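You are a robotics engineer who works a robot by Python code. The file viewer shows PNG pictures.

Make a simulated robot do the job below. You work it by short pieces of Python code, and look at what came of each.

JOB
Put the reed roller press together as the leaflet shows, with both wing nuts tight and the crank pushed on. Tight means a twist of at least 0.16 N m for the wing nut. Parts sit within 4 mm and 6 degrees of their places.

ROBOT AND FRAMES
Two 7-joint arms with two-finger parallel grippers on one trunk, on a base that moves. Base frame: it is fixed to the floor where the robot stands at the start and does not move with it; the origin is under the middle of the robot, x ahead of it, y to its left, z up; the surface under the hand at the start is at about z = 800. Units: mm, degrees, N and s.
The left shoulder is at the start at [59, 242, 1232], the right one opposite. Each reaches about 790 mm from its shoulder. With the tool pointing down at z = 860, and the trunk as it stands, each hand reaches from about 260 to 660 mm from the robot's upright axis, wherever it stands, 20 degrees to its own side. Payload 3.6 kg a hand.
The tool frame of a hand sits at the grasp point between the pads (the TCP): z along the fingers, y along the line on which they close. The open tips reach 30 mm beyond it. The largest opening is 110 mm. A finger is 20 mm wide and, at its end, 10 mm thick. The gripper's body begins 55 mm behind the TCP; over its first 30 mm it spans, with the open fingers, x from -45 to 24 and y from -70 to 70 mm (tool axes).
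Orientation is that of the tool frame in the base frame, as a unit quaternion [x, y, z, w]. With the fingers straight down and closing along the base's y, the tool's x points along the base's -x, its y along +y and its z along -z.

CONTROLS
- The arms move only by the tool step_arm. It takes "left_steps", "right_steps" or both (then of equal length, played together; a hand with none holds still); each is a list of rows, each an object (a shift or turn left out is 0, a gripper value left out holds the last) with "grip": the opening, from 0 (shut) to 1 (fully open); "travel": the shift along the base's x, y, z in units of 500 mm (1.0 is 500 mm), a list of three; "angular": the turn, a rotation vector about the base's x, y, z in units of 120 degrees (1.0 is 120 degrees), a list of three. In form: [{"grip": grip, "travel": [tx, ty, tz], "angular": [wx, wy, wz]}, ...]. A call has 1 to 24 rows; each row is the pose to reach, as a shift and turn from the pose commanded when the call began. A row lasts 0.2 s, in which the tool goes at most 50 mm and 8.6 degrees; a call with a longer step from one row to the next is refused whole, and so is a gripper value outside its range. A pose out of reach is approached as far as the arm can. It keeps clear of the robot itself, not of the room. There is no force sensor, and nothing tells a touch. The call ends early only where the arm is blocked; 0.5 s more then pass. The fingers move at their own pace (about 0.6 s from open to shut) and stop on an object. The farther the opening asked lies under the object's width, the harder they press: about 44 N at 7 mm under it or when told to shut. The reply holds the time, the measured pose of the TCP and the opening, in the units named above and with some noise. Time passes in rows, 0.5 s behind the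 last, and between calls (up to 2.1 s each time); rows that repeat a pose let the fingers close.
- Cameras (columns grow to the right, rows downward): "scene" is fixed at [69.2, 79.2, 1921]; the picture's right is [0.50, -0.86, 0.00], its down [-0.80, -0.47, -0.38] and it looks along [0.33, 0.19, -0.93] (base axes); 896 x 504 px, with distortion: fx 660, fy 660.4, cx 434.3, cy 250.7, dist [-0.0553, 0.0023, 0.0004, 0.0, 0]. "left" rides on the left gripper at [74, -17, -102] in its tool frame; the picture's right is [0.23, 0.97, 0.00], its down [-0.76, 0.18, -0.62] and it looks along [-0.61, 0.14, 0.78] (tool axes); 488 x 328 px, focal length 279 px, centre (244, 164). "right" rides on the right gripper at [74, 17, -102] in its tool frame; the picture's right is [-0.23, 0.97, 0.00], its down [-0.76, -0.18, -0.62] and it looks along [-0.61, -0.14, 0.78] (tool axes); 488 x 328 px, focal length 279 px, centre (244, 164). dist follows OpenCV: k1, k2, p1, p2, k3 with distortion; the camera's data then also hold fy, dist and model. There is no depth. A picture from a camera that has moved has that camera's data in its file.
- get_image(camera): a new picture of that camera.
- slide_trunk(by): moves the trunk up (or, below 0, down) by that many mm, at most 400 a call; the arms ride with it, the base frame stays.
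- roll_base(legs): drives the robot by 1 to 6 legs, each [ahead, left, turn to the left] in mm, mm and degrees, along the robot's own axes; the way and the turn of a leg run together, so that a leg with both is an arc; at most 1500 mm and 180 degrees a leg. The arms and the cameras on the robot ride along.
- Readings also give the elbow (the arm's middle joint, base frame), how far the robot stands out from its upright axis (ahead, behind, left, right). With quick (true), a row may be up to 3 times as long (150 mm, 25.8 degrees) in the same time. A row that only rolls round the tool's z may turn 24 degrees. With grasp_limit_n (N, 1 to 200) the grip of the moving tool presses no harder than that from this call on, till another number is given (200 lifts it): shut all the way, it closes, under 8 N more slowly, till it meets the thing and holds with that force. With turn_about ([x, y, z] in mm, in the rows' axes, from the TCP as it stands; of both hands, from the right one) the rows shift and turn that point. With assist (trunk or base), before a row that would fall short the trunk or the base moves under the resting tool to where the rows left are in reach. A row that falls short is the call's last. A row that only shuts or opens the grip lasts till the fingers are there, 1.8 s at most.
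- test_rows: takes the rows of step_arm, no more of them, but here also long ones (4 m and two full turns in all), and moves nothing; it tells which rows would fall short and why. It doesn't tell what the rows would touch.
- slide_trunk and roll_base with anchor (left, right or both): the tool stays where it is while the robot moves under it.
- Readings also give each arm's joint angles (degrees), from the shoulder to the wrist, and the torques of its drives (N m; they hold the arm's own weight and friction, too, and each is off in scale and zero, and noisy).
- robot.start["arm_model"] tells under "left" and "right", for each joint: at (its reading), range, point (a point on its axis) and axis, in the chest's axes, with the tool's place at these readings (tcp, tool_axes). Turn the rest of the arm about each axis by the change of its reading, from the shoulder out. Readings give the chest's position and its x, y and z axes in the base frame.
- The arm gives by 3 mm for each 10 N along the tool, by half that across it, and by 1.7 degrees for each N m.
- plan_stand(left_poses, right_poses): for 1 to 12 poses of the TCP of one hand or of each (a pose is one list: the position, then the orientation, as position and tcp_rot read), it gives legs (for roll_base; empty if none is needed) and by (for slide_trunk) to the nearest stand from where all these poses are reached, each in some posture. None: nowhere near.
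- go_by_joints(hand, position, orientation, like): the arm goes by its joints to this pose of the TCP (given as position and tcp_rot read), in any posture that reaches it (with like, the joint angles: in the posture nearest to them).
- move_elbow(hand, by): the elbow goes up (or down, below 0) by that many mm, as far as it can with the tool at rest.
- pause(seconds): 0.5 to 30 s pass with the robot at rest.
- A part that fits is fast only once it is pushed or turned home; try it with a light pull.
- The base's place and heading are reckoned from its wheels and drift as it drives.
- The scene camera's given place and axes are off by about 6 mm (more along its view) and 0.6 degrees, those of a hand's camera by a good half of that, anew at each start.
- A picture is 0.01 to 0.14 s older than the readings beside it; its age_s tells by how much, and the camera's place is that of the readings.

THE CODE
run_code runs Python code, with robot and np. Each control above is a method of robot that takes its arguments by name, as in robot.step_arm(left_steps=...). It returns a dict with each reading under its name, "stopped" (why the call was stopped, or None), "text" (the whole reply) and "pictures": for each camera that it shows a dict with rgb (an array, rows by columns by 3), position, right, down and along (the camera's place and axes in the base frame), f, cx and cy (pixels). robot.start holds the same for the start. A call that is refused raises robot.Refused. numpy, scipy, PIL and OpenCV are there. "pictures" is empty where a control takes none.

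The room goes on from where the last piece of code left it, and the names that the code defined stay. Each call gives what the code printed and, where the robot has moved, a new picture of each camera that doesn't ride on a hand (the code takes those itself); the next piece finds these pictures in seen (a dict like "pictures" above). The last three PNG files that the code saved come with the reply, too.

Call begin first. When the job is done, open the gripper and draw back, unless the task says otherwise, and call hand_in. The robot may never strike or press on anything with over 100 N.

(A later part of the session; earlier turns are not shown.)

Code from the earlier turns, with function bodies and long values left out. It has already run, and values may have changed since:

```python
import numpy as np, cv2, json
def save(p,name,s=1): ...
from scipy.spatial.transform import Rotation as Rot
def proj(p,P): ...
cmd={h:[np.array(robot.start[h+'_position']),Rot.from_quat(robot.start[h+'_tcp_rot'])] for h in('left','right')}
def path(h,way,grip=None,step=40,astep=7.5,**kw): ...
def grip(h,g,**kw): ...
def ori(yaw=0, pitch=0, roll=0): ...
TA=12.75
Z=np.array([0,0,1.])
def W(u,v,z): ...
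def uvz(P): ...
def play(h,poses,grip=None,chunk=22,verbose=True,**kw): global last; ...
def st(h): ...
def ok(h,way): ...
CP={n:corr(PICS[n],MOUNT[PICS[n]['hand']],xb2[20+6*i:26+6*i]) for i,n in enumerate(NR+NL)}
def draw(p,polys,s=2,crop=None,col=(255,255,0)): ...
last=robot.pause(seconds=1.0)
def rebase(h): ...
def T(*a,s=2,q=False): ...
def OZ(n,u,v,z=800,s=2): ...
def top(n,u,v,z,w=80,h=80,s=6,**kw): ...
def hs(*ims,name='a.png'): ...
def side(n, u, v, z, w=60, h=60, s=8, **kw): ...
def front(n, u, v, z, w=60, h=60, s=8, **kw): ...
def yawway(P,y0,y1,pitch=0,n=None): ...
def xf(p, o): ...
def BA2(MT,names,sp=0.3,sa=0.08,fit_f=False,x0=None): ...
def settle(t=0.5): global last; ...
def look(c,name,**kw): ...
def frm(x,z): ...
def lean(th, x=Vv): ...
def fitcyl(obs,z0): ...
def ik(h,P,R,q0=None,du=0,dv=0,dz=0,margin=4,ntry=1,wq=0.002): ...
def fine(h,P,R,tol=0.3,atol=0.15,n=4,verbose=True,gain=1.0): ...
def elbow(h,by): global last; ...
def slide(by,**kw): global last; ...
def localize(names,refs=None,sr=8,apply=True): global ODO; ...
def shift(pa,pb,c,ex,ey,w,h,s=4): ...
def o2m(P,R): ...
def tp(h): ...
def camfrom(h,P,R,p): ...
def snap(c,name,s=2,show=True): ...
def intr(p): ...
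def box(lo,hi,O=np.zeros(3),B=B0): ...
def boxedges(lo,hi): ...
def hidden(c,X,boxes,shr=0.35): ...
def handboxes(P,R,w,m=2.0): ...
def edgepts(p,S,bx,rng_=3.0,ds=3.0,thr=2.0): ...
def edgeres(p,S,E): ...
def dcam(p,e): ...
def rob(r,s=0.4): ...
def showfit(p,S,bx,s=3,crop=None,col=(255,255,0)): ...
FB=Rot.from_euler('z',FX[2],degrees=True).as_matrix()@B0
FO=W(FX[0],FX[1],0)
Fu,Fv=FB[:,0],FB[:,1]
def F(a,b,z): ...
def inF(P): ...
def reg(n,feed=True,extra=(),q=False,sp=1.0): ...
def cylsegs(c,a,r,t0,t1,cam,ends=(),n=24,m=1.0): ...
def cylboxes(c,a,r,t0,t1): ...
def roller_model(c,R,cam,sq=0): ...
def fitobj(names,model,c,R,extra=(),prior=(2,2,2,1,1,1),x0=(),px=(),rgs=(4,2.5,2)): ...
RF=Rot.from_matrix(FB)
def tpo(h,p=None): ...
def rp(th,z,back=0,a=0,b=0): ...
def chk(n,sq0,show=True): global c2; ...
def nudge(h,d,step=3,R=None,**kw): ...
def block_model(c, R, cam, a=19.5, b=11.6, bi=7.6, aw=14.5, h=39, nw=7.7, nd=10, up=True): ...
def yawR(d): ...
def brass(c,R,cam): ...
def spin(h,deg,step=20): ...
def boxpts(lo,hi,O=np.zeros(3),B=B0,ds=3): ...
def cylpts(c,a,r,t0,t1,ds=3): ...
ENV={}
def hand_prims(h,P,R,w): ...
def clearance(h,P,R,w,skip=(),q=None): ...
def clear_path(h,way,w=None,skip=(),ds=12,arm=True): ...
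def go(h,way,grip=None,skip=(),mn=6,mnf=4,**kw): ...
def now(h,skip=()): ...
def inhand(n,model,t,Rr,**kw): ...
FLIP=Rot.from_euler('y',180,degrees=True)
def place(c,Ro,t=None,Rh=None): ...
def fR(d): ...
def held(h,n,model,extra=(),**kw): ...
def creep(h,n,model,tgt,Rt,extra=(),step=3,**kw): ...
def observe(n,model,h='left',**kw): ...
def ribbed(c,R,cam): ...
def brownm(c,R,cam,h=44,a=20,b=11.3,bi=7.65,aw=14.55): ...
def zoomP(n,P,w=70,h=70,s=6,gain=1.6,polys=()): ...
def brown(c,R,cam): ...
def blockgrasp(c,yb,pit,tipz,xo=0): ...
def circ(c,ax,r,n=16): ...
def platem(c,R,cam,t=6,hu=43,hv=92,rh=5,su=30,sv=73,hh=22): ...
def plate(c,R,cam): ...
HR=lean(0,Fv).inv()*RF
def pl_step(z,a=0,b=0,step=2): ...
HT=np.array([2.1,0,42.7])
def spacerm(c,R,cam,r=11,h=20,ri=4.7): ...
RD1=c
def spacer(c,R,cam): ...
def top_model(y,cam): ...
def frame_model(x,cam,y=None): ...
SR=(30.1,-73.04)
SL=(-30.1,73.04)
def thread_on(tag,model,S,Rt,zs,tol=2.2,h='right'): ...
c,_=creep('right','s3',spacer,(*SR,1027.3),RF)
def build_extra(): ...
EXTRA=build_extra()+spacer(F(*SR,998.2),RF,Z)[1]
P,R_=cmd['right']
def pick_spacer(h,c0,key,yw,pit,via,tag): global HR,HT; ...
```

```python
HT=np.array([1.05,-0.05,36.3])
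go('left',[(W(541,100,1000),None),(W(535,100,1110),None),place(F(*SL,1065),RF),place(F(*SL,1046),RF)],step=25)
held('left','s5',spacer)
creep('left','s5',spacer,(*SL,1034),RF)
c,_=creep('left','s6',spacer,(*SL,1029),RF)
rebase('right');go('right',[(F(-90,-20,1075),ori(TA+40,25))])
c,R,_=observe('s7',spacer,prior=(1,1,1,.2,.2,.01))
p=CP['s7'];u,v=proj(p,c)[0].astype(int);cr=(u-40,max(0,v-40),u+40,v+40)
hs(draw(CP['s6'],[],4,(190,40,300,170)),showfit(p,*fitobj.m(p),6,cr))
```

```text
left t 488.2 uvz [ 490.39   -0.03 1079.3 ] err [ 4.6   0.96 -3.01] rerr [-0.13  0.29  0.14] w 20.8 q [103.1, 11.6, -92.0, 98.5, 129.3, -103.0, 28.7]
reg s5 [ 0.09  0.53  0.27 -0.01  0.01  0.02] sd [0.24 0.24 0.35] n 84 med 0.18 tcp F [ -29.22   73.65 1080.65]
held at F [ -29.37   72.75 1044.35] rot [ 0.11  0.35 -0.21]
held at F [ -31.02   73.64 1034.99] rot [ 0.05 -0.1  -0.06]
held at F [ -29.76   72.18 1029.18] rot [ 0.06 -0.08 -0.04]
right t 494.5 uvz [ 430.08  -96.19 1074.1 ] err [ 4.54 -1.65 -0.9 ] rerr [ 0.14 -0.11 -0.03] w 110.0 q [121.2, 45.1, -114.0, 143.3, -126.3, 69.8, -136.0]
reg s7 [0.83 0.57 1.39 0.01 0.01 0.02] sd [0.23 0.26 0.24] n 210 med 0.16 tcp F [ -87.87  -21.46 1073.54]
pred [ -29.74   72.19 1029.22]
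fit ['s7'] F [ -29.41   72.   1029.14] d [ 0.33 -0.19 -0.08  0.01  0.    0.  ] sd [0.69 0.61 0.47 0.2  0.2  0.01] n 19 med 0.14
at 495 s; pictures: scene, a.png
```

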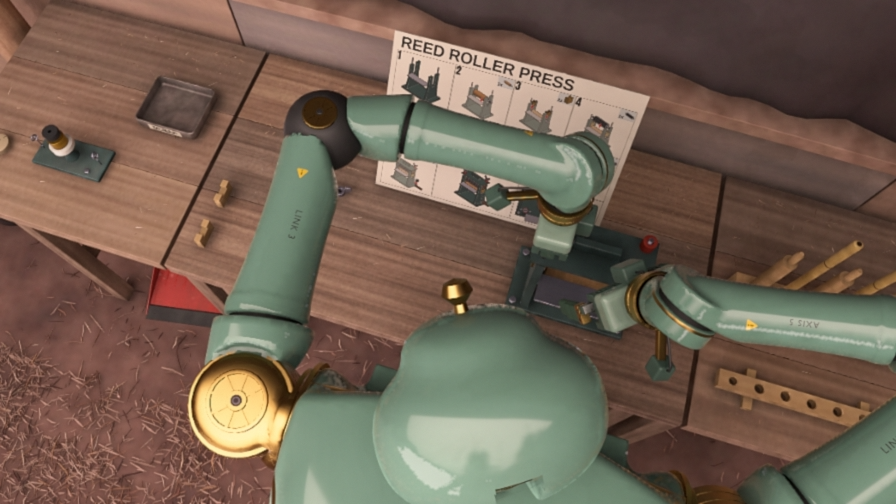

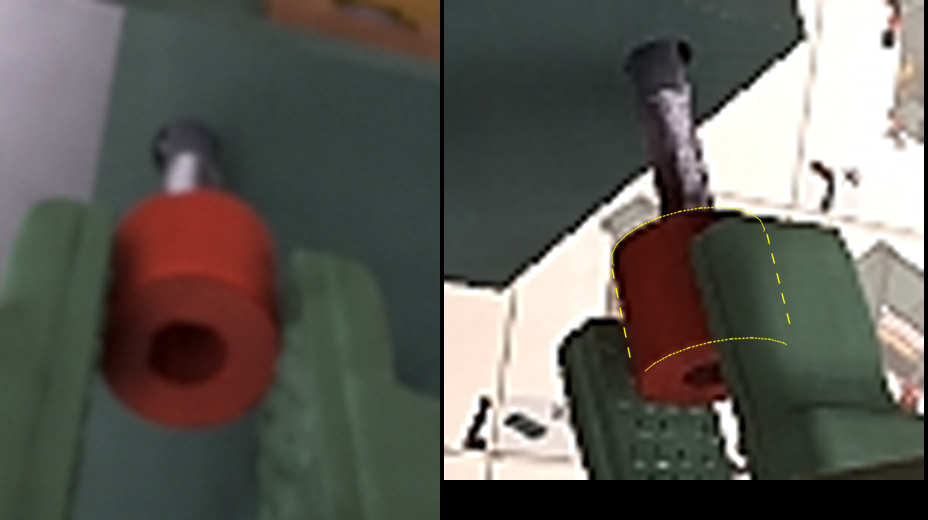

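```python
c,_=creep('left','s6',spacer,(*SL,1027.5),RF)
assert np.hypot(c[0]-SL[0],c[1]-SL[1])<1.3
okk=thread_on('s6',spacer,SL,RF,(1023,1018,1011,1002,998.3),h='left')
assert okk
grip('left',34/110)
P,R_=cmd['left'];path('left',[(P+Z*35,None)],step=8)
ENV['spL']=cylpts(F(*SL,0),Z,11.5,998,1018.5);EXTRA+=spacer(F(*SL,998.2),RF,Z)[1]
go('left',[(P+Z*80,None),(W(500,250,1120),ori(TA-30,0))],grip=0.6)
look('right','s8',show=False);reg('s8');EX=EXTRA[:];EXTRA=build_extra()
fitobj(['s8'],spacer,F(*SL,998.2),RF,prior=(1,1,1,.2,.2,.01));EXTRA=EX
save(CP['s8'],'a.png',2)
```

```text
held at F [ -29.69   73.95 1027.53] rot [ 0.08 -0.08 -0.07]
held at F [ -30.42   73.01 1023.33] rot [-0.25  0.13  0.15]
held at F [ -30.9    72.46 1018.05] rot [-0.26  0.12  0.21]
held at F [ -30.01   72.88 1011.3 ] rot [ 0.16 -0.05 -0.25]
held at F [ -29.87   73.67 1001.86] rot [ 0.2   0.01 -0.25]
held at F [-29.82  73.44 998.35] rot [0.27 0.18 0.21]
left t 503.6 uvz [ 489.75   -1.93 1034.8 ] err [ 3.57 -1.21  0.14] rerr [-0.11  0.04  0.06] w 33.5 q [97.9, 11.2, -94.5, 98.6, 122.1, -99.9, 28.1]
left t 504.9 uvz [ 489.05   -3.21 1067.8 ] err [ 2.87 -2.49 -1.86] rerr [-0.02  0.11  0.05] w 33.5 q [102.2, 11.2, -93.1, 98.5, 127.6, -101.9, 28.7]
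left t 507.4 uvz [ 499.58  248.57 1118.2 ] err [-0.42 -1.43 -1.8 ] rerr [ 0.11 -0.04 -0.11] w 65.8 q [118.8, 51.3, -105.6, 114.5, 137.0, -105.0, 63.7]
reg s8 [ 0.57  0.96  1.33 -0.02  0.05  0.07] sd [0.24 0.26 0.24] n 218 med 0.2 tcp F [ -87.76  -21.14 1073.79]
fit ['s8'] F [-29.8   72.82 998.1 ] d [ 0.3  -0.22 -0.1   0.01 -0.02  0.  ] sd [0.57 0.55 0.48 0.2  0.2  0.01] n 56 med 0.19
at 508 s; pictures: scene, a.png
```

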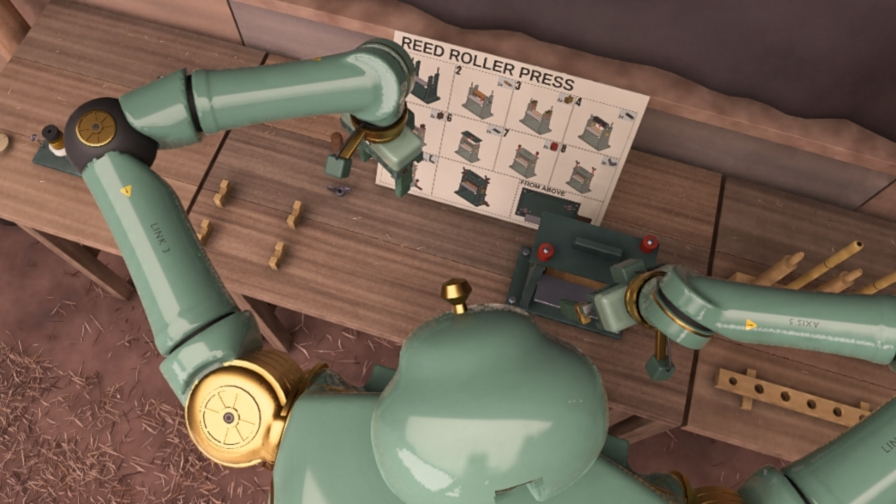

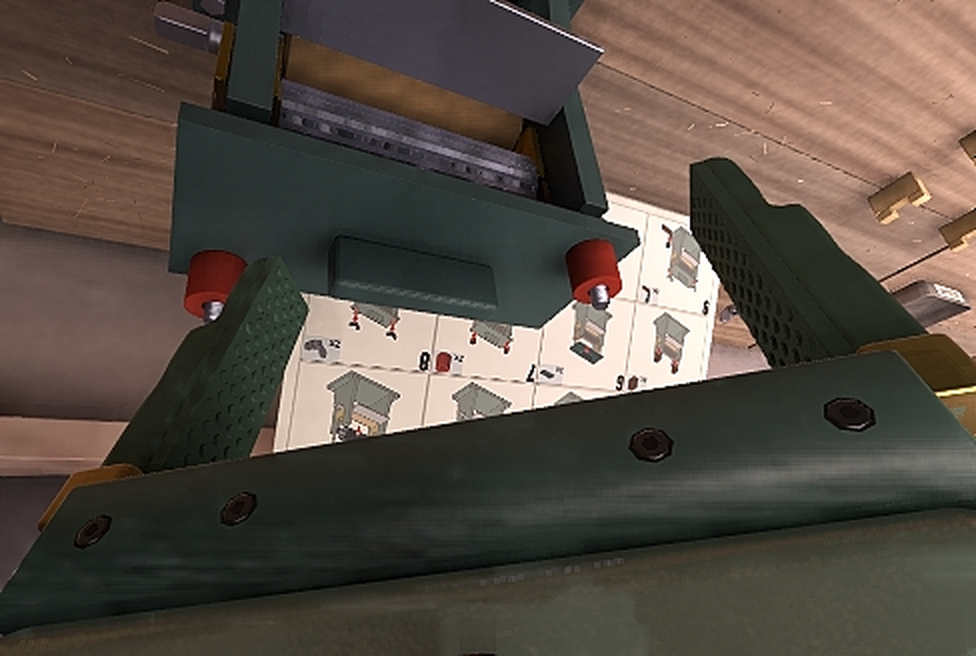

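```python
go('right',[(F(-20,-120,1120),ori(TA,0))])
rebase('left')
go('left',[(W(560,390,1000),ori(TA-90,0)),(W(575,388,880),ori(TA-90,0))],grip=0.4)
look('left','n1',show=False)
N1=W(580,381.2,800.6)
T('p6',376,382,'p7',447,102);T('p6',464,375,'p7',537,101)
hs(zoomP('p6',N1+Z*10,60,50,8,1.4),zoomP('p7',N1+Z*10,60,50,8,1.4),zoomP('n1',N1+Z*10,60,80,6,1.2))
hs(top('p7',580,381,812.6,56,40,10,grid=5,gain=1.3),front('p6',580,381,812,56,40,10,grid=5,gain=1.3),top('n1',580,381,812.6,56,40,10,grid=5),name='b.png')
```

```text
right t 509.6 uvz [ 496.27 -196.06 1119.7 ] err [ 1.18 -1.21 -0.3 ] rerr [0.35 0.08 0.11] w 110.0 q [128.5, 47.1, -117.0, 115.7, -99.4, 94.5, -146.9]
left t 512.5 uvz [577.9  389.46 879.8 ] err [ 2.9   1.46 -0.2 ] rerr [0.05 0.48 0.07] w 43.8 q [78.7, 53.7, -95.6, 81.0, 106.6, -82.6, -37.2]
uvz [588.89 363.04 820.67] [0.12, 0.12]
uvz [579.67 404.56 820.1 ] [0.03, 0.03]
at 513 s; pictures: scene, a.png, b.png
```

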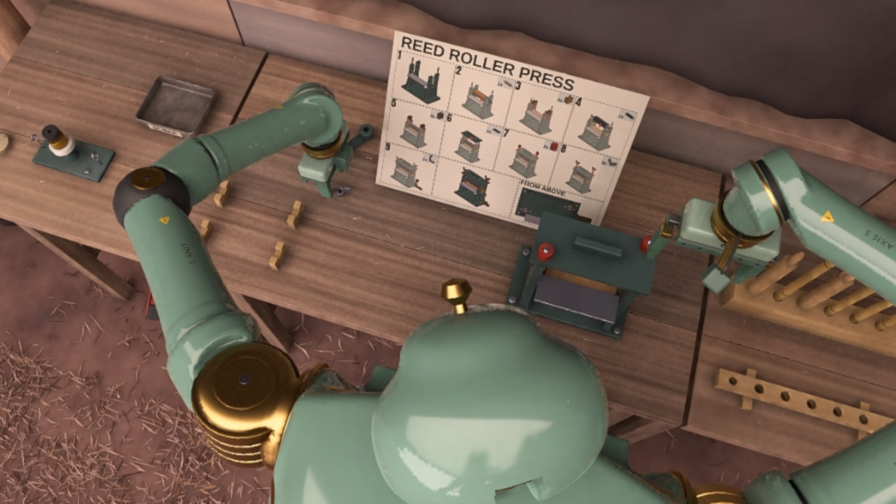

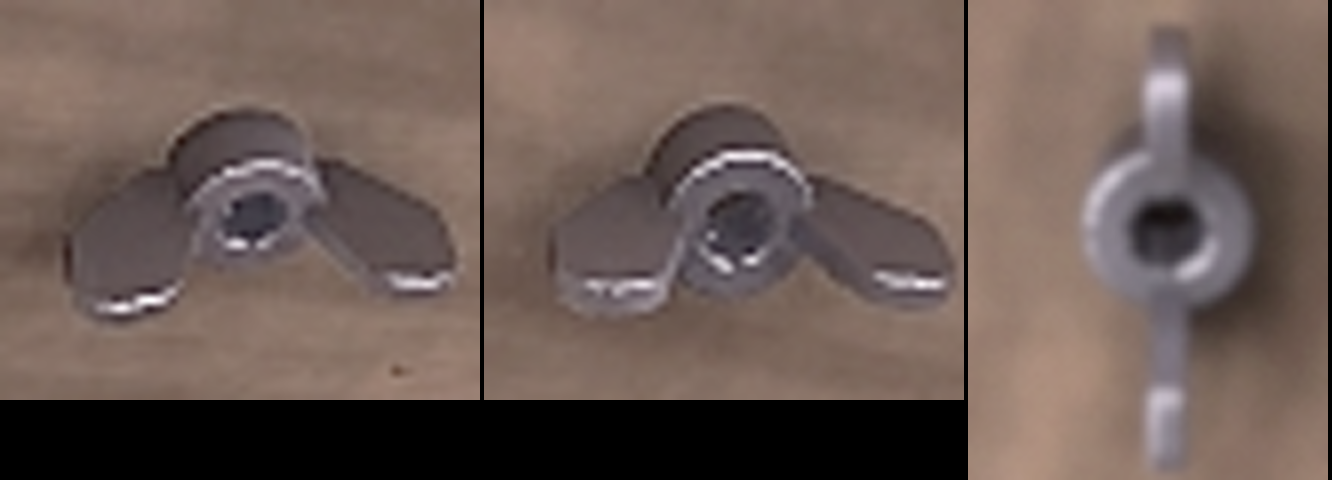

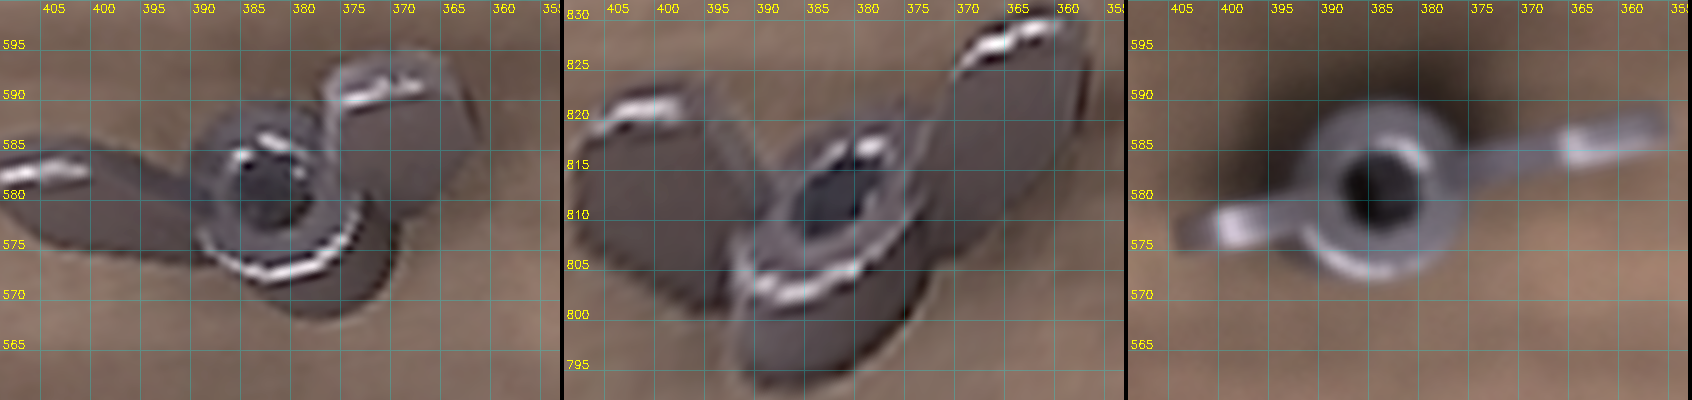

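```python
def nutm(c,R,cam,r=9,h=12,ri=4.2,t=2.2):
    B=R.as_matrix();a=B[:,2];S=cylsegs(c,a,r,0,h,cam,((h-.5,r-.1),(0.4,r-.1)),m=1.5)+circ(c+a*(h-.7),a,ri)
    bx=cylboxes(c,a,r,0,h)
    for s in(1,-1):
        bx.append(box([min(s*8,s*24),-t-.5,3],[max(s*8,s*24),t+.5,20],c,B))
        for u in(1,-1): S.append((c+B@[s*15.5,u*t,22],c+B@[s*21,u*t,22]))
    return np.array(S),bx
c,R,xs=fitobj(['p6','p7','p5'],nutm,W(581,382,800.6),yawR(-78),prior=(2,2,.1,.01,.01,3),x0=[9,12,4.2,2.2],px=[1,2,1,.3]);print(uvz(c),R.as_euler('zyx',degrees=True)[0]-TA);NTS=xs
def nut(c,R,cam): return nutm(c,R,cam,*NTS)
c,R,_=fitobj(['n1'],nut,c,R,prior=(2,2,.3,.01,.01,3));print(uvz(c),R.as_euler('zyx',degrees=True)[0]-TA)
yb=R.as_euler('zyx',degrees=True)[0];Rg=ori(yb,0);rebase('left');ENV.pop('nut1')
go('left',[(c+Z*58,Rg)],grip=32/110,step=10)
look('left','n2',show=False);c,R,_=fitobj(['n2'],nut,c,R,prior=(2,2,.3,.01,.01,3));print(uvz(c),R.as_euler('zyx',degrees=True)[0]-TA)
NU=(c,R);p=CP['n2'];u,v=proj(p,c+Z*10)[0].astype(int);hs(showfit(p,*fitobj.m(p),5,(u-40,max(0,v-55),u+40,v+55)))
```

```text
fit ['p6', 'p7', 'p5'] F [ 64.38 458.08 800.59] d [ 1.08  0.85 -0.01 -0.   -0.    2.29  9.16 10.05  4.2   1.87] sd [0.24 0.17 0.1  0.01 0.01 1.27 0.15 0.32 1.   0.25] n 99 med 0.16
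[582.08 382.85 800.59] -75.70623142144683
fit ['n1'] F [ 63.37 457.84 800.6 ] d [-1.01 -0.25  0.01  0.   -0.   -1.6 ] sd [0.12 0.21 0.3  0.01 0.01 0.57] n 37 med 0.22
[581.07 382.6  800.6 ] -77.30488467944363
left t 513.9 uvz [582.71 381.71 858.3 ] err [ 1.64 -0.89 -0.3 ] rerr [-0.08 -0.24  0.13] w 31.9 q [76.7, 51.2, -96.1, 78.0, 104.3, -78.8, -25.7]
fit ['n2'] F [ 63.05 458.32 800.65] d [-0.32  0.48  0.05 -0.    0.    0.65] sd [0.11 0.19 0.29 0.01 0.01 0.38] n 39 med 0.24
[580.75 383.09 800.65] -76.65004992048674
at 514 s; pictures: scene, a.png
```

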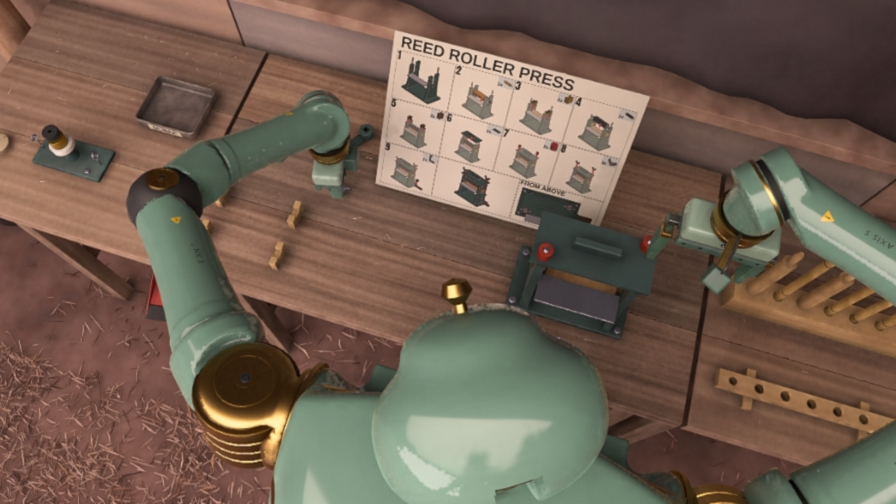

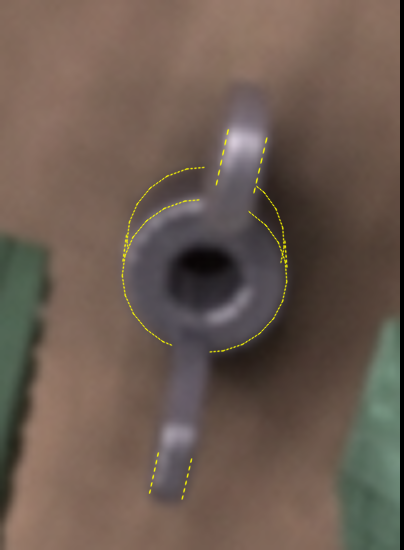

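```python
def nut_rel(h,n,t0,Rr=FLIP,pz=0.3):
    look(h,n,show=False);return inhand(n,nut,t0,Rr,prior=(1.5,1.5,pz,.01,.01,2))
c,R=NU;Rg=ori(R.as_euler('zyx',degrees=True)[0],0);rebase('left')
go('left',[(c+Z*40,Rg)],step=6,mnf=1)
fine('left',c+Z*36,Rg,tol=0.6,atol=0.3,n=1)
for k in range(3):
    p=look('left','n3',show=False);c,R,_=fitobj(['n3'],nut,c,R,prior=(2,2,.2,.01,.01,1));t=p['R'].inv().apply(c-p['tcp']);print('rel',t,np.degrees((p['R']*Rg.inv()).as_rotvec()))
    if abs(t[0])<0.45 and abs(t[1])<0.8 and abs(t[2]-32)<0.8: break
    rebase('left');path('left',[(c+Z*32,Rg)],step=2,verbose=False)
```

```text
closest ('fing', (10.0, 'table', 1))
left t 515.4 uvz [582.76 382.83 840.6 ] err [ 2.01 -0.26 -0.05] rerr [-0.41  0.24 -0.11] w 31.9 q [74.7, 49.7, -95.9, 75.1, 103.9, -77.1, -27.4]
fine left [(4.63, 0.44), (0.89, 0.34)] at [580.2  383.52 836.1 ] err [-0.56  0.44 -0.55] [ 0.33 -0.08 -0.03]
fit ['n3'] F [ 63.35 458.29 800.64] d [ 0.3  -0.02 -0.01  0.   -0.   -0.3 ] sd [0.09 0.17 0.2  0.01 0.01 0.35] n 45 med 0.26
rel [-0.84 -0.02 36.07] [ 0.36 -0.01 -0.04]
fit ['n3'] F [ 63.09 457.84 800.67] d [-0.25 -0.46  0.03 -0.    0.    0.12] sd [0.09 0.17 0.2  0.01 0.01 0.32] n 48 med 0.3
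rel [ 0.32 -0.1  31.37] [-0.2  -0.19 -0.08]
at 518 s; pictures: scene
```

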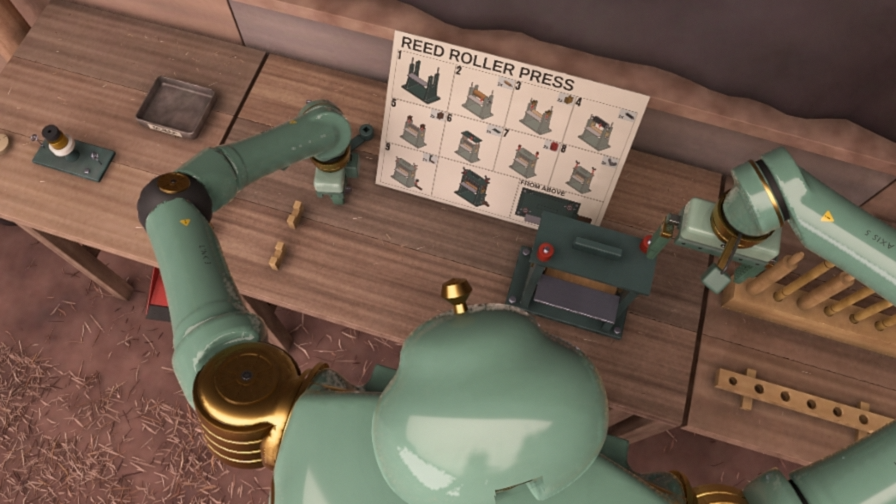

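```python
grip('left',0.0)
nut_rel('left','n4',t,pz=.5)
P,R_=cmd['left'];path('left',[(P+Z*10,None)],step=4);go('left',[(P+Z*60,None)],step=15)
HT,HRn=nut_rel('left','n5',t,pz=.5);HR=FLIP
hs(draw(CP['n4'],[],5,(200,40,290,190)),draw(CP['n5'],[],5,(200,40,290,190)),showfit(CP['n5'],*fitobj.m(CP['n5']),5,(200,40,290,190)))
```

```text
left t 518.7 uvz [583.65 381.8  831.8 ] err [ 2.6  -1.26 -0.84] rerr [-0.32 -0.16 -0.11] w 16.6 q [73.6, 49.2, -95.8, 74.2, 102.7, -75.6, -27.9]
fit ['n4'] F [ 63.22 457.59 800.74] d [ 0.11 -0.33  0.08 -0.    0.   -0.44] sd [0.16 0.27 0.47 0.01 0.01 0.4 ] n 26 med 0.22
in hand [-0.03 -0.07 31.29] [ 0.   -0.    0.44]
left t 520.3 uvz [583.53 382.14 842.  ] err [ 2.48 -0.92 -0.64] rerr [-0.32 -0.16 -0.11] w 16.6 q [74.6, 49.9, -95.6, 75.6, 103.3, -77.0, -26.9]
left t 521.4 uvz [582.21 381.31 892.8 ] err [ 1.16 -1.75  0.16] rerr [-0.32 -0.16 -0.11] w 16.6 q [79.8, 53.6, -94.7, 82.2, 107.0, -84.2, -22.2]
fit ['n5'] F [ 62.68 456.67 861.07] d [ 0.18 -0.3  -0.02 -0.   -0.    0.11] sd [0.16 0.28 0.47 0.01 0.01 0.38] n 25 med 0.28
in hand [-0.01  0.   31.39] [-0.    0.   -0.11]
at 522 s; pictures: scene, a.png
```

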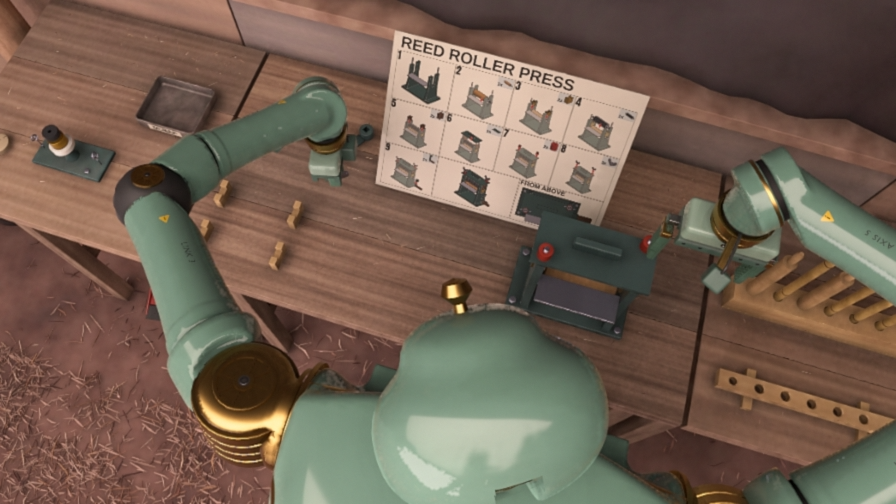

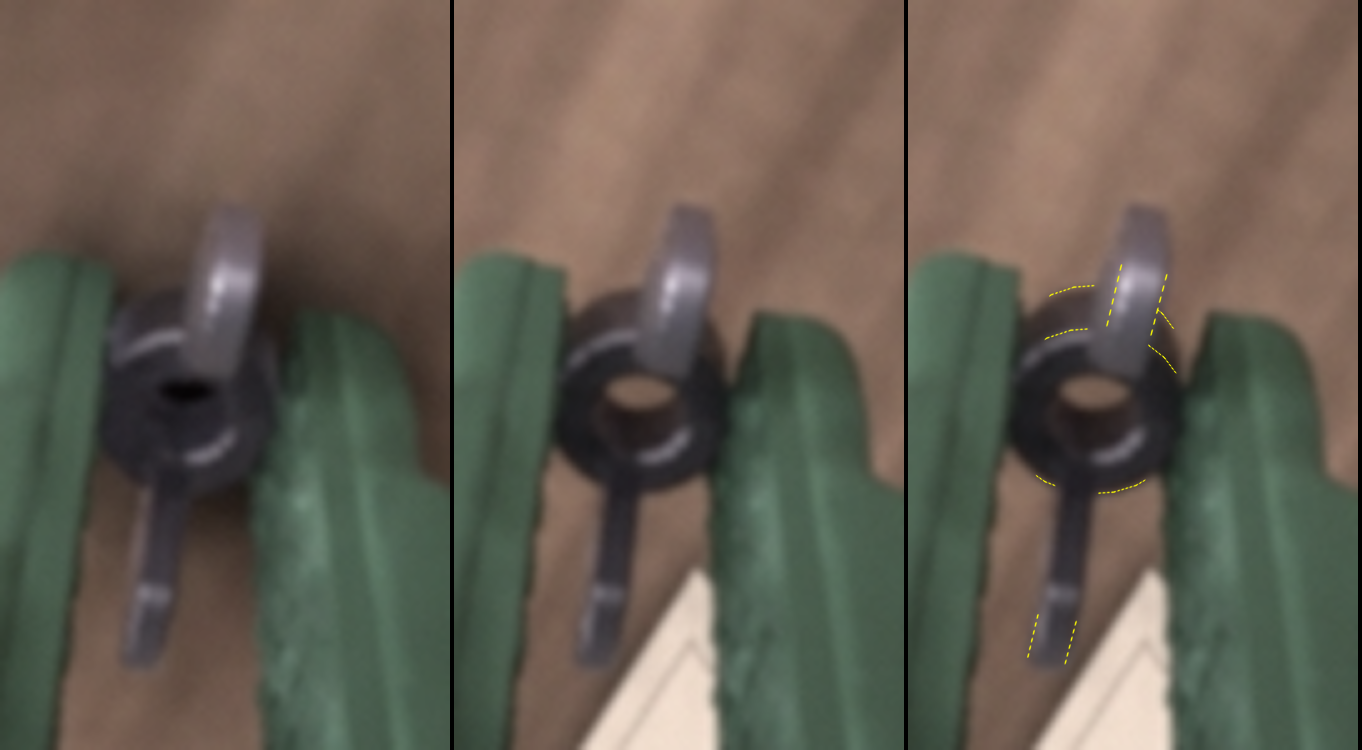

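```python
HT=np.array([0,0,31.35])
rebase('right');spin('right',270);rebase('right')
go('right',[(F(-15,-85,1075),ori(TA-270,32))])
rebase('left')
go('left',[(W(570,370,1090),None),(W(500,100,1110),ori(TA-30,0)),(F(*SL,1090),ori(TA+45,0))],step=30)
def tq(h,n=6,q=False):
    global last
    v=[]
    for i in range(n):
        last=robot.pause(seconds=0.5);v.append(last[h+'_joint torques'][6])
    if not q: print('  tau7 %.3f +- %.3f'%(np.mean(v),np.std(v)),'q7',last[h+'_joint angles'][6])
    return np.mean(v)
tq('left',10)
for d in(60,60,-60,-60):
    P,R=cmd['left'];n=6;play('left',[(P,R*Rot.from_euler('z',d*(i+1)/n,degrees=True)) for i in range(n)],verbose=False);print(d,last['left_joint torques'][6]);tq('left',8)
st('left')
```

```text
right t 525.2 uvz [ 496.68 -195.13 1120.8 ] err [3.75 0.38 1.53] rerr [-0.32 -0.21 -0.24] w 110.0 q [115.7, 49.7, -100.9, 115.8, -111.1, 107.4, 120.5]
  closest ('fing', (19.5, 'studR', 6))
right t 526.6 uvz [ 503.79 -160.54 1074.2 ] err [ 3.55 -0.67 -0.8 ] rerr [ 0.48 -0.08  0.  ] w 110.0 q [93.0, 60.4, -87.6, 115.1, -92.8, 76.3, 118.7]
left t 533.1 uvz [ 491.54   -1.72 1090.3 ] err [5.68 0.04 0.3 ] rerr [-0.33 -0.1  -0.01] w 16.6 q [126.5, 3.2, -119.0, 96.1, 142.5, -74.8, 143.1]
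  tau7 0.033 +- 0.010 q7 143.1
60 0.06
  tau7 0.028 +- 0.008 q7 94.2
60 0.04
  tau7 0.040 +- 0.012 q7 42.9
-60 -0.02
  tau7 0.029 +- 0.012 q7 93.4
-60 -0.01
  tau7 0.024 +- 0.013 q7 142.5
left t 561.3 uvz [ 489.49   -1.26 1088.5 ] err [ 3.63  0.51 -1.5 ] rerr [-0.17  0.19 -0.11] w 16.6 q [127.0, 3.1, -119.6, 96.4, 142.9, -74.1, 142.5]
at 561 s; pictures: scene
```

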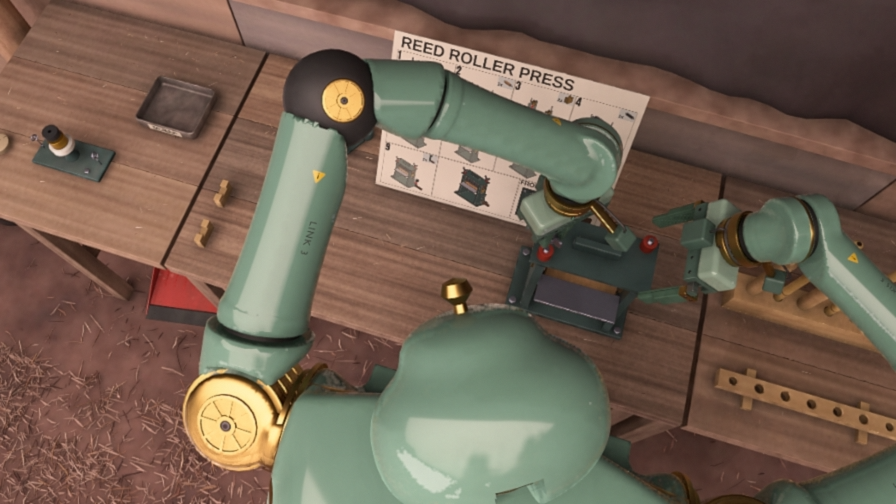

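```python
Y0=60
rebase('left');go('left',[place(F(*SL,1050),fR(Y0))],step=10)
held('left','n6',nut)
creep('left','n6',nut,(*SL,1036),fR(Y0))
c,_=creep('left','n6',nut,(*SL,1030),fR(Y0))
cc,R,_=observe('n7',nut,prior=(1,1,1,.5,.5,1))
p=CP['n7'];u,v=proj(p,F(*SL,1028))[0].astype(int);cr=(u-30,max(0,v-30),u+30,v+30)
hs(draw(CP['n6'],[],4,(190,40,300,170)),draw(p,[],8,cr),showfit(p,*fitobj.m(p),8,cr));st('left')
```

```text
left t 562.1 uvz [ 488.71   -0.16 1079.6 ] err [ 2.85  1.6  -1.75] rerr [ 0.05 -0.11  0.1 ] w 16.6 q [129.0, 1.0, -123.3, 96.9, 143.9, -69.5, 154.7]
reg n6 [ 1.34  0.98 -0.98  0.03 -0.   -0.04] sd [0.22 0.36 0.26] n 114 med 0.23 tcp F [ -28.98   74.81 1079.24]
held at F [ -28.89   74.83 1047.89] rot [59.99 -0.15  0.04]
held at F [ -30.52   71.71 1035.99] rot [60.03 -0.11  0.04]
held at F [ -29.8    73.11 1030.26] rot [60.05 -0.18  0.02]
reg n7 [ 0.49  0.43  0.53 -0.01  0.06 -0.02] sd [0.22 0.16 0.26] n 183 med 0.14 tcp F [ -13.3   -85.24 1074.51]
pred [ -29.8    73.12 1030.26]
fit ['n7'] F [ -29.75   73.1  1030.28] d [ 0.04 -0.02  0.01 -0.01  0.   -0.  ] sd [0.99 0.96 0.56 0.5  0.5  1.  ] n 6 med 0.7
left t 566.5 uvz [ 487.42   -1.82 1061.6 ] err [ 1.35 -0.11 -0.01] rerr [ 0.02  0.08 -0.  ] w 16.6 q [127.2, 0.1, -124.4, 97.0, 141.3, -67.1, 155.1]
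at 566 s; pictures: scene, a.png
```

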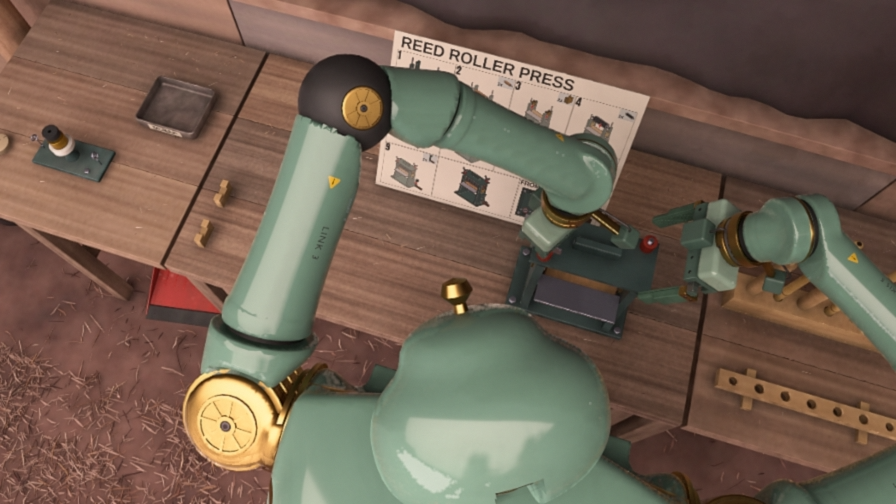

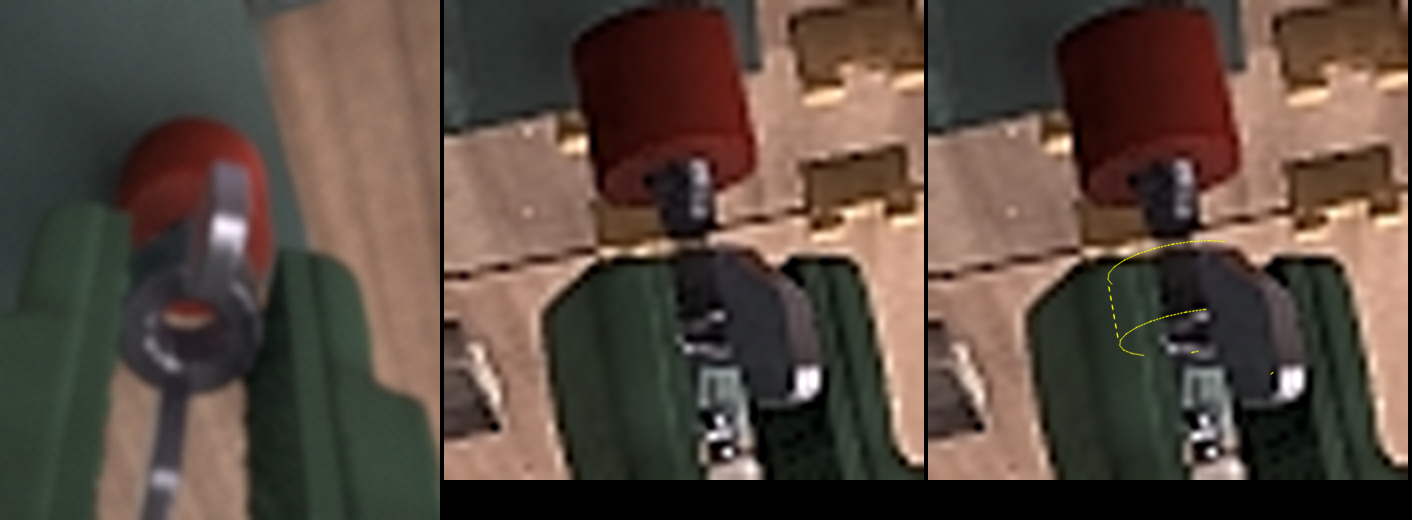

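```python
for z in(1027.5,1025.5):
    c,_=creep('left','n6',nut,(*SL,z),fR(Y0),step=1.5);print(last['left_joint torques'])
def peek(h,n='n6'):
    P,R=cmd[h];c,Ro=held(h,n,nut,q=True);cmd[h]=[P,R];return c,Ro
for k in range(2):
    nudge('left',[0,0,-1.5],step=1,verbose=False);c,_=peek('left');print('cmd z',inF(cmd['left'][0])[2]-31.35,last['left_joint torques'])
look('right','n7',show=False);hs(draw(CP['n6'],[],4,(190,40,300,170)),draw(CP['n7'],[],8,cr))
```

```text
held at F [ -30.66   72.97 1027.72] rot [60.03  0.31 -0.16]
[14.12, 4.15, 5.07, -3.74, -0.02, 0.14, 0.03]
held at F [ -29.78   72.95 1025.1 ] rot [60.05 -0.12 -0.06]
[14.17, 4.41, 4.86, -3.86, -0.12, 0.09, 0.02]
held at F [ -29.75   72.7  1024.36] rot [60.03 -0.04 -0.07]
cmd z 1023.6000207205576 [14.08, 4.28, 4.54, -4.1, -0.26, 0.02, 0.04]
held at F [ -30.11   72.62 1023.63] rot [60.01 -0.03 -0.06]
cmd z 1022.1000207205576 [13.72, 4.68, 4.11, -3.96, -0.37, 0.04, 0.02]
at 571 s; pictures: scene, a.png
```

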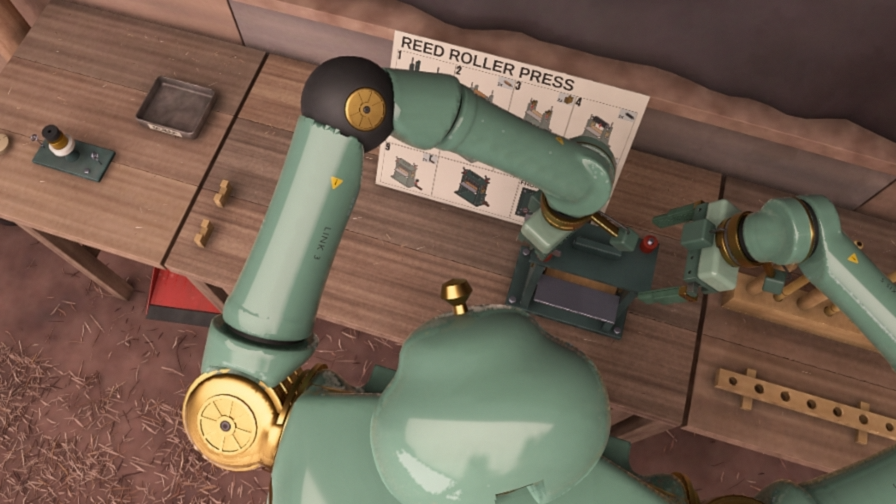

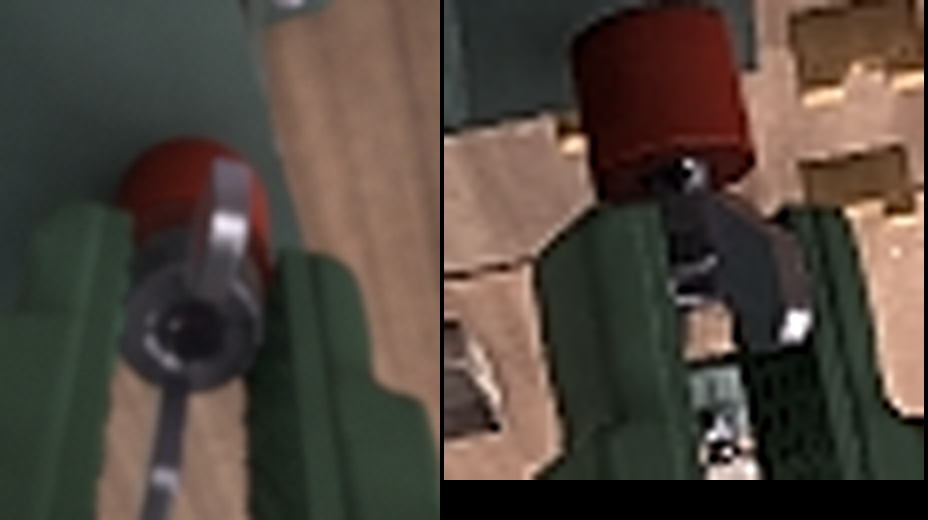

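```python
TURN=[0]
def turn(h,S,deg,press=1.5,step=10,n='n6',pitch=0,corr=0.6,base=0.03):
    P,R=cmd[h];k=int(np.ceil(abs(deg)/step))
    play(h,[(P-Z*pitch*deg/360*(i+1)/k,R*Rot.from_euler('z',deg*(i+1)/k,degrees=True)) for i in range(k)],verbose=False);t1=last[h+'_joint torques'][6];TURN[0]+=deg
    P,R=cmd[h];p=look(h,n,show=False);t2=last[h+'_joint torques'][6];c=p['tcp']+p['R'].apply(HT)
    p=reg(n,extra=nut(c,p['R']*HR,p['position'])[1],q=True,feed=False,sp=0.6);cmd[h]=[P,R];c=inF(p['tcp']+p['R'].apply(HT));dz=c[2]-(inF(P)[2]-HT[2])
    print('turn %4d  nut F %s cmd-dz %.1f tau %.2f %.2f q7 %.0f tilt %s'%(TURN[0],c,dz,t1-base,t2-base,last[h+'_joint angles'][6],np.degrees(np.arcsin(p['R'].apply([0,0,1])[:2]))),last[h+'_joint torques'][:6])
    return c,t2-base,dz
for i in range(6):
    c,t,dz=turn('left',SL,30)
    if abs(t)>0.12: break
look('right','n7',show=False);hs(draw(CP['n6'],[],4,(190,40,300,170)),draw(CP['n7'],[],8,cr))
```

```text
turn   30  nut F [ -30.28   72.9  1024.06] cmd-dz 2.0 tau -0.05 0.02 q7 131 tilt [-0.06 -0.02] [14.27, 3.42, 5.37, -3.65, -0.27, 0.16]
turn   60  nut F [ -29.88   73.09 1023.58] cmd-dz 1.5 tau -0.02 -0.03 q7 106 tilt [0.27 0.1 ] [13.81, 3.15, 5.35, -3.07, -0.4, 0.14]
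turn   90  nut F [ -30.02   72.57 1024.17] cmd-dz 2.1 tau -0.04 -0.03 q7 80 tilt [ 0.21 -0.06] [13.84, 2.75, 5.5, -2.45, -0.36, 0.02]
turn  120  nut F [ -30.29   73.18 1023.61] cmd-dz 1.5 tau 0.00 -0.01 q7 54 tilt [ 0.07 -0.12] [14.48, 2.88, 5.78, -2.67, -0.77, -0.13]
turn  150  nut F [ -30.53   73.25 1023.61] cmd-dz 1.5 tau -0.05 -0.04 q7 27 tilt [ 0.17 -0.19] [14.93, 2.93, 6.11, -2.13, -0.85, -0.57]
turn  180  nut F [ -30.5    73.34 1023.99] cmd-dz 1.9 tau -0.04 0.03 q7 0 tilt [ 0.09 -0.18] [14.81, 2.37, 6.13, -1.11, -0.14, -0.31]
at 581 s; pictures: scene, a.png
```

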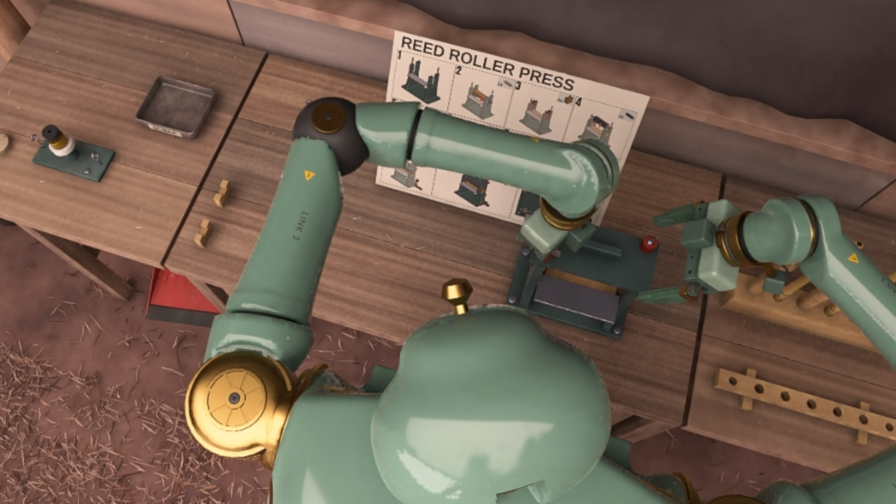

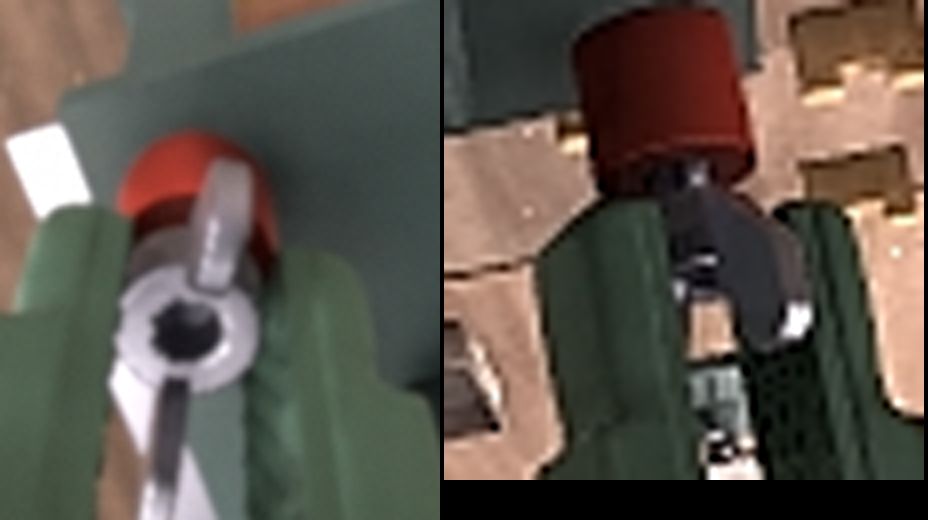

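```python
CP['n7a']=CP['n7']
for i in range(3):
    c,t,dz=turn('left',SL,50,pitch=1.25)
    if abs(t)>0.12: break
look('right','n7b',show=False)
nudge('left',[0,0,4.5],step=1.5,verbose=False);c,_=peek('left');print('cmd z',inF(cmd['left'][0])[2]-31.35,last['left_joint torques'])
look('right','n7',show=False)
nudge('left',[0,0,-3.0],step=1.5,verbose=False);c,_=peek('left');print('cmd z',inF(cmd['left'][0])[2]-31.35,last['left_joint torques'])
hs(draw(CP['n7b'],[],8,cr),draw(CP['n7'],[],8,cr))
```

```text
turn  230  nut F [ -30.33   73.   1023.58] cmd-dz 1.7 tau -0.03 -0.03 q7 -44 tilt [-0.01 -0.27] [14.97, 1.93, 6.32, -0.52, -0.29, -0.46]
turn  280  nut F [ -30.43   73.21 1023.14] cmd-dz 1.4 tau -0.01 0.08 q7 -88 tilt [-0.12 -0.04] [14.88, 1.72, 6.15, 0.39, -0.24, -0.18]
turn  330  nut F [ -30.41   72.93 1023.5 ] cmd-dz 1.9 tau -0.03 -0.03 q7 -131 tilt [-0.04  0.13] [14.48, 0.94, 5.97, 0.97, -0.24, -0.28]
held at F [ -30.37   72.93 1023.62] rot [89.8   0.12  0.13]
cmd z 1026.0791873872245 [17.59, 0.35, 8.66, 1.54, -0.27, -0.42, -0.01]
held at F [ -30.43   72.81 1023.66] rot [90.04  0.08  0.15]
cmd z 1023.0791873872244 [15.96, 0.18, 7.17, 1.14, -0.45, -0.05, 0.1]
at 589 s; pictures: scene, a.png
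```

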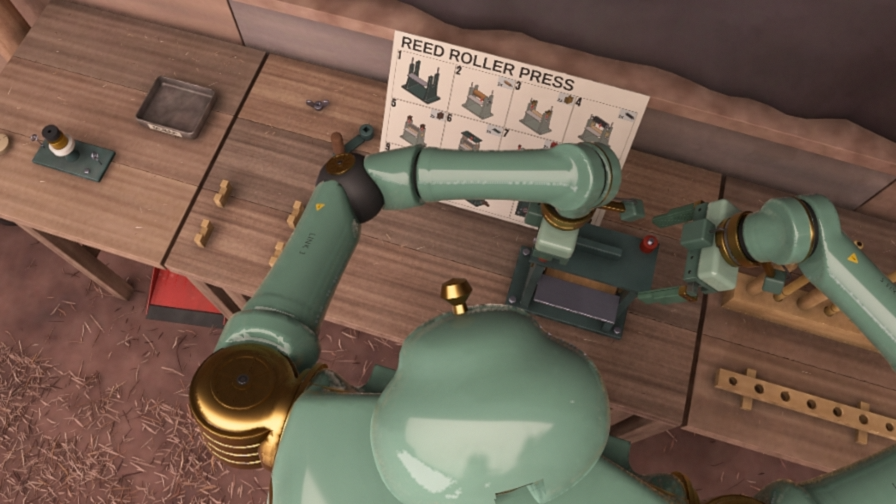

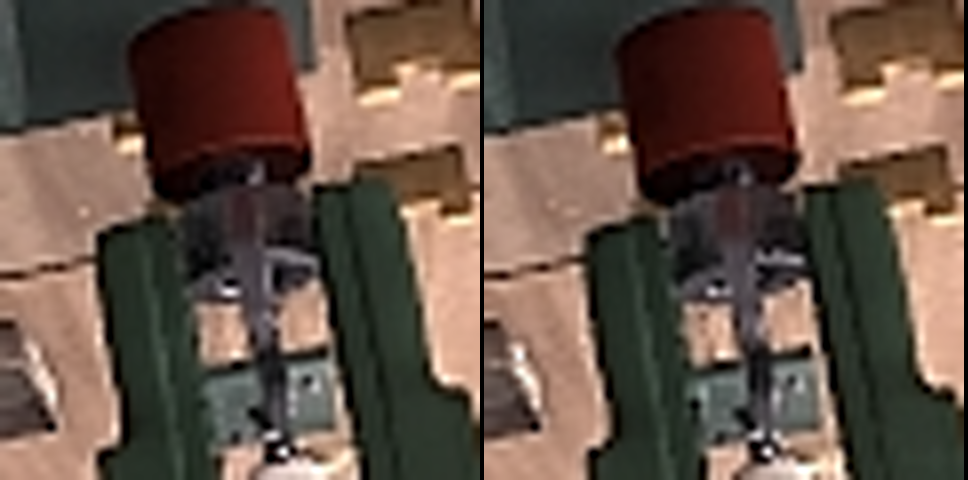

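```python
def regrip(h,S,back,zn,yaw,n='n6',limit=None):
    global HT
    grip(h,62/110,verbose=False);P,R=rebase(h)
    path(h,[(P+Z*9,None)],step=5,verbose=False);P,R=cmd[h];k=int(np.ceil(abs(back)/20))
    play(h,[(P,R*Rot.from_euler('z',-back*(i+1)/k,degrees=True)) for i in range(k)],verbose=False)
    HT=np.array([0,0,32.6]);rebase(h);path(h,[place(F(*S,zn+3),fR(yaw))],step=3,verbose=False,grip=30/110)
    for k in range(3):
        p=look(h,n,show=False);p=reg(n,extra=nut(F(*S,zn),fR(yaw),p['position'])[1],q=True);c=inF(p['tcp']+p['R'].apply(HT))
        if np.hypot(c[0]-S[0],c[1]-S[1])<0.7 and abs(c[2]-zn)<0.8: break
        rebase(h);path(h,[place(F(*S,zn),fR(yaw))],step=2,verbose=False)
    cn,Rn,_=fitobj([n],nut,F(*S,zn),fR(yaw),prior=(.1,.1,1.5,.01,.01,4));zn=inF(cn)[2]
    grip(h,0.0,verbose=False,**({} if limit is None else {'grasp_limit_n':limit}));P,R=cmd[h];p=look(h,n,show=False);HT=np.array([0,0,inF(p['tcp'])[2]-zn]);cmd[h]=[P,R]
    print('regripped at',c,'nut z %.1f'%zn,'wing yaw %.1f'%(RF.inv()*Rn).as_euler('zyx',degrees=True)[0],'w',last[h+'_gripper_width'],'tau',last[h+'_joint torques'][6],'q7',last[h+'_joint angles'][6],'HT',HT)
    return zn
c,t,dz=turn('left',SL,30,pitch=1.25)
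zn=regrip('left',SL,360,1022.9,Y0)
for i in range(4):
    c,t,dz=turn('left',SL,90,pitch=1.25,step=15)
    if abs(t)>0.12: break
look('right','n7',show=False);hs(draw(CP['n6'],[],4,(190,40,300,170)),draw(CP['n7'],[],8,cr))
```

```text
turn  360  nut F [ -30.17   72.92 1022.42] cmd-dz -0.6 tau -0.04 -0.01 q7 -156 tilt [-0.12  0.15] [15.67, -0.74, 6.9, 1.58, -0.43, -0.11]
fit ['n6'] F [ -30.16   73.08 1023.23] d [-0.06  0.04  0.33 -0.   -0.   -1.05] sd [0.08 0.1  0.31 0.01 0.01 0.36] n 39 med 0.34
regripped at [ -30.1    73.02 1023.28] nut z 1023.2 wing yaw 58.9 w 16.4 tau 0.05 q7 150.9 HT [ 0.    0.   32.97]
turn  450  nut F [ -30.56   72.93 1023.52] cmd-dz 0.9 tau -0.07 -0.02 q7 78 tilt [ 0.09 -0.12] [14.38, 2.17, 7.23, -2.67, -0.12, 0.81]
turn  540  nut F [ -30.28   73.72 1023.17] cmd-dz 0.9 tau -0.06 -0.02 q7 -1 tilt [-0.32  0.32] [14.65, 0.57, 7.13, -1.2, -0.14, 0.46]
turn  630  nut F [ -29.9    73.13 1022.29] cmd-dz 0.3 tau -0.02 0.06 q7 -80 tilt [0.03 0.37] [14.4, 0.12, 6.54, 0.7, 0.22, 0.45]
turn  720  nut F [ -30.28   71.63 1021.57] cmd-dz -0.1 tau 0.00 0.06 q7 -158 tilt [0.35 0.11] [13.86, -1.55, 5.67, 1.71, 0.27, 0.5]
at 609 s; pictures: scene, a.png
```

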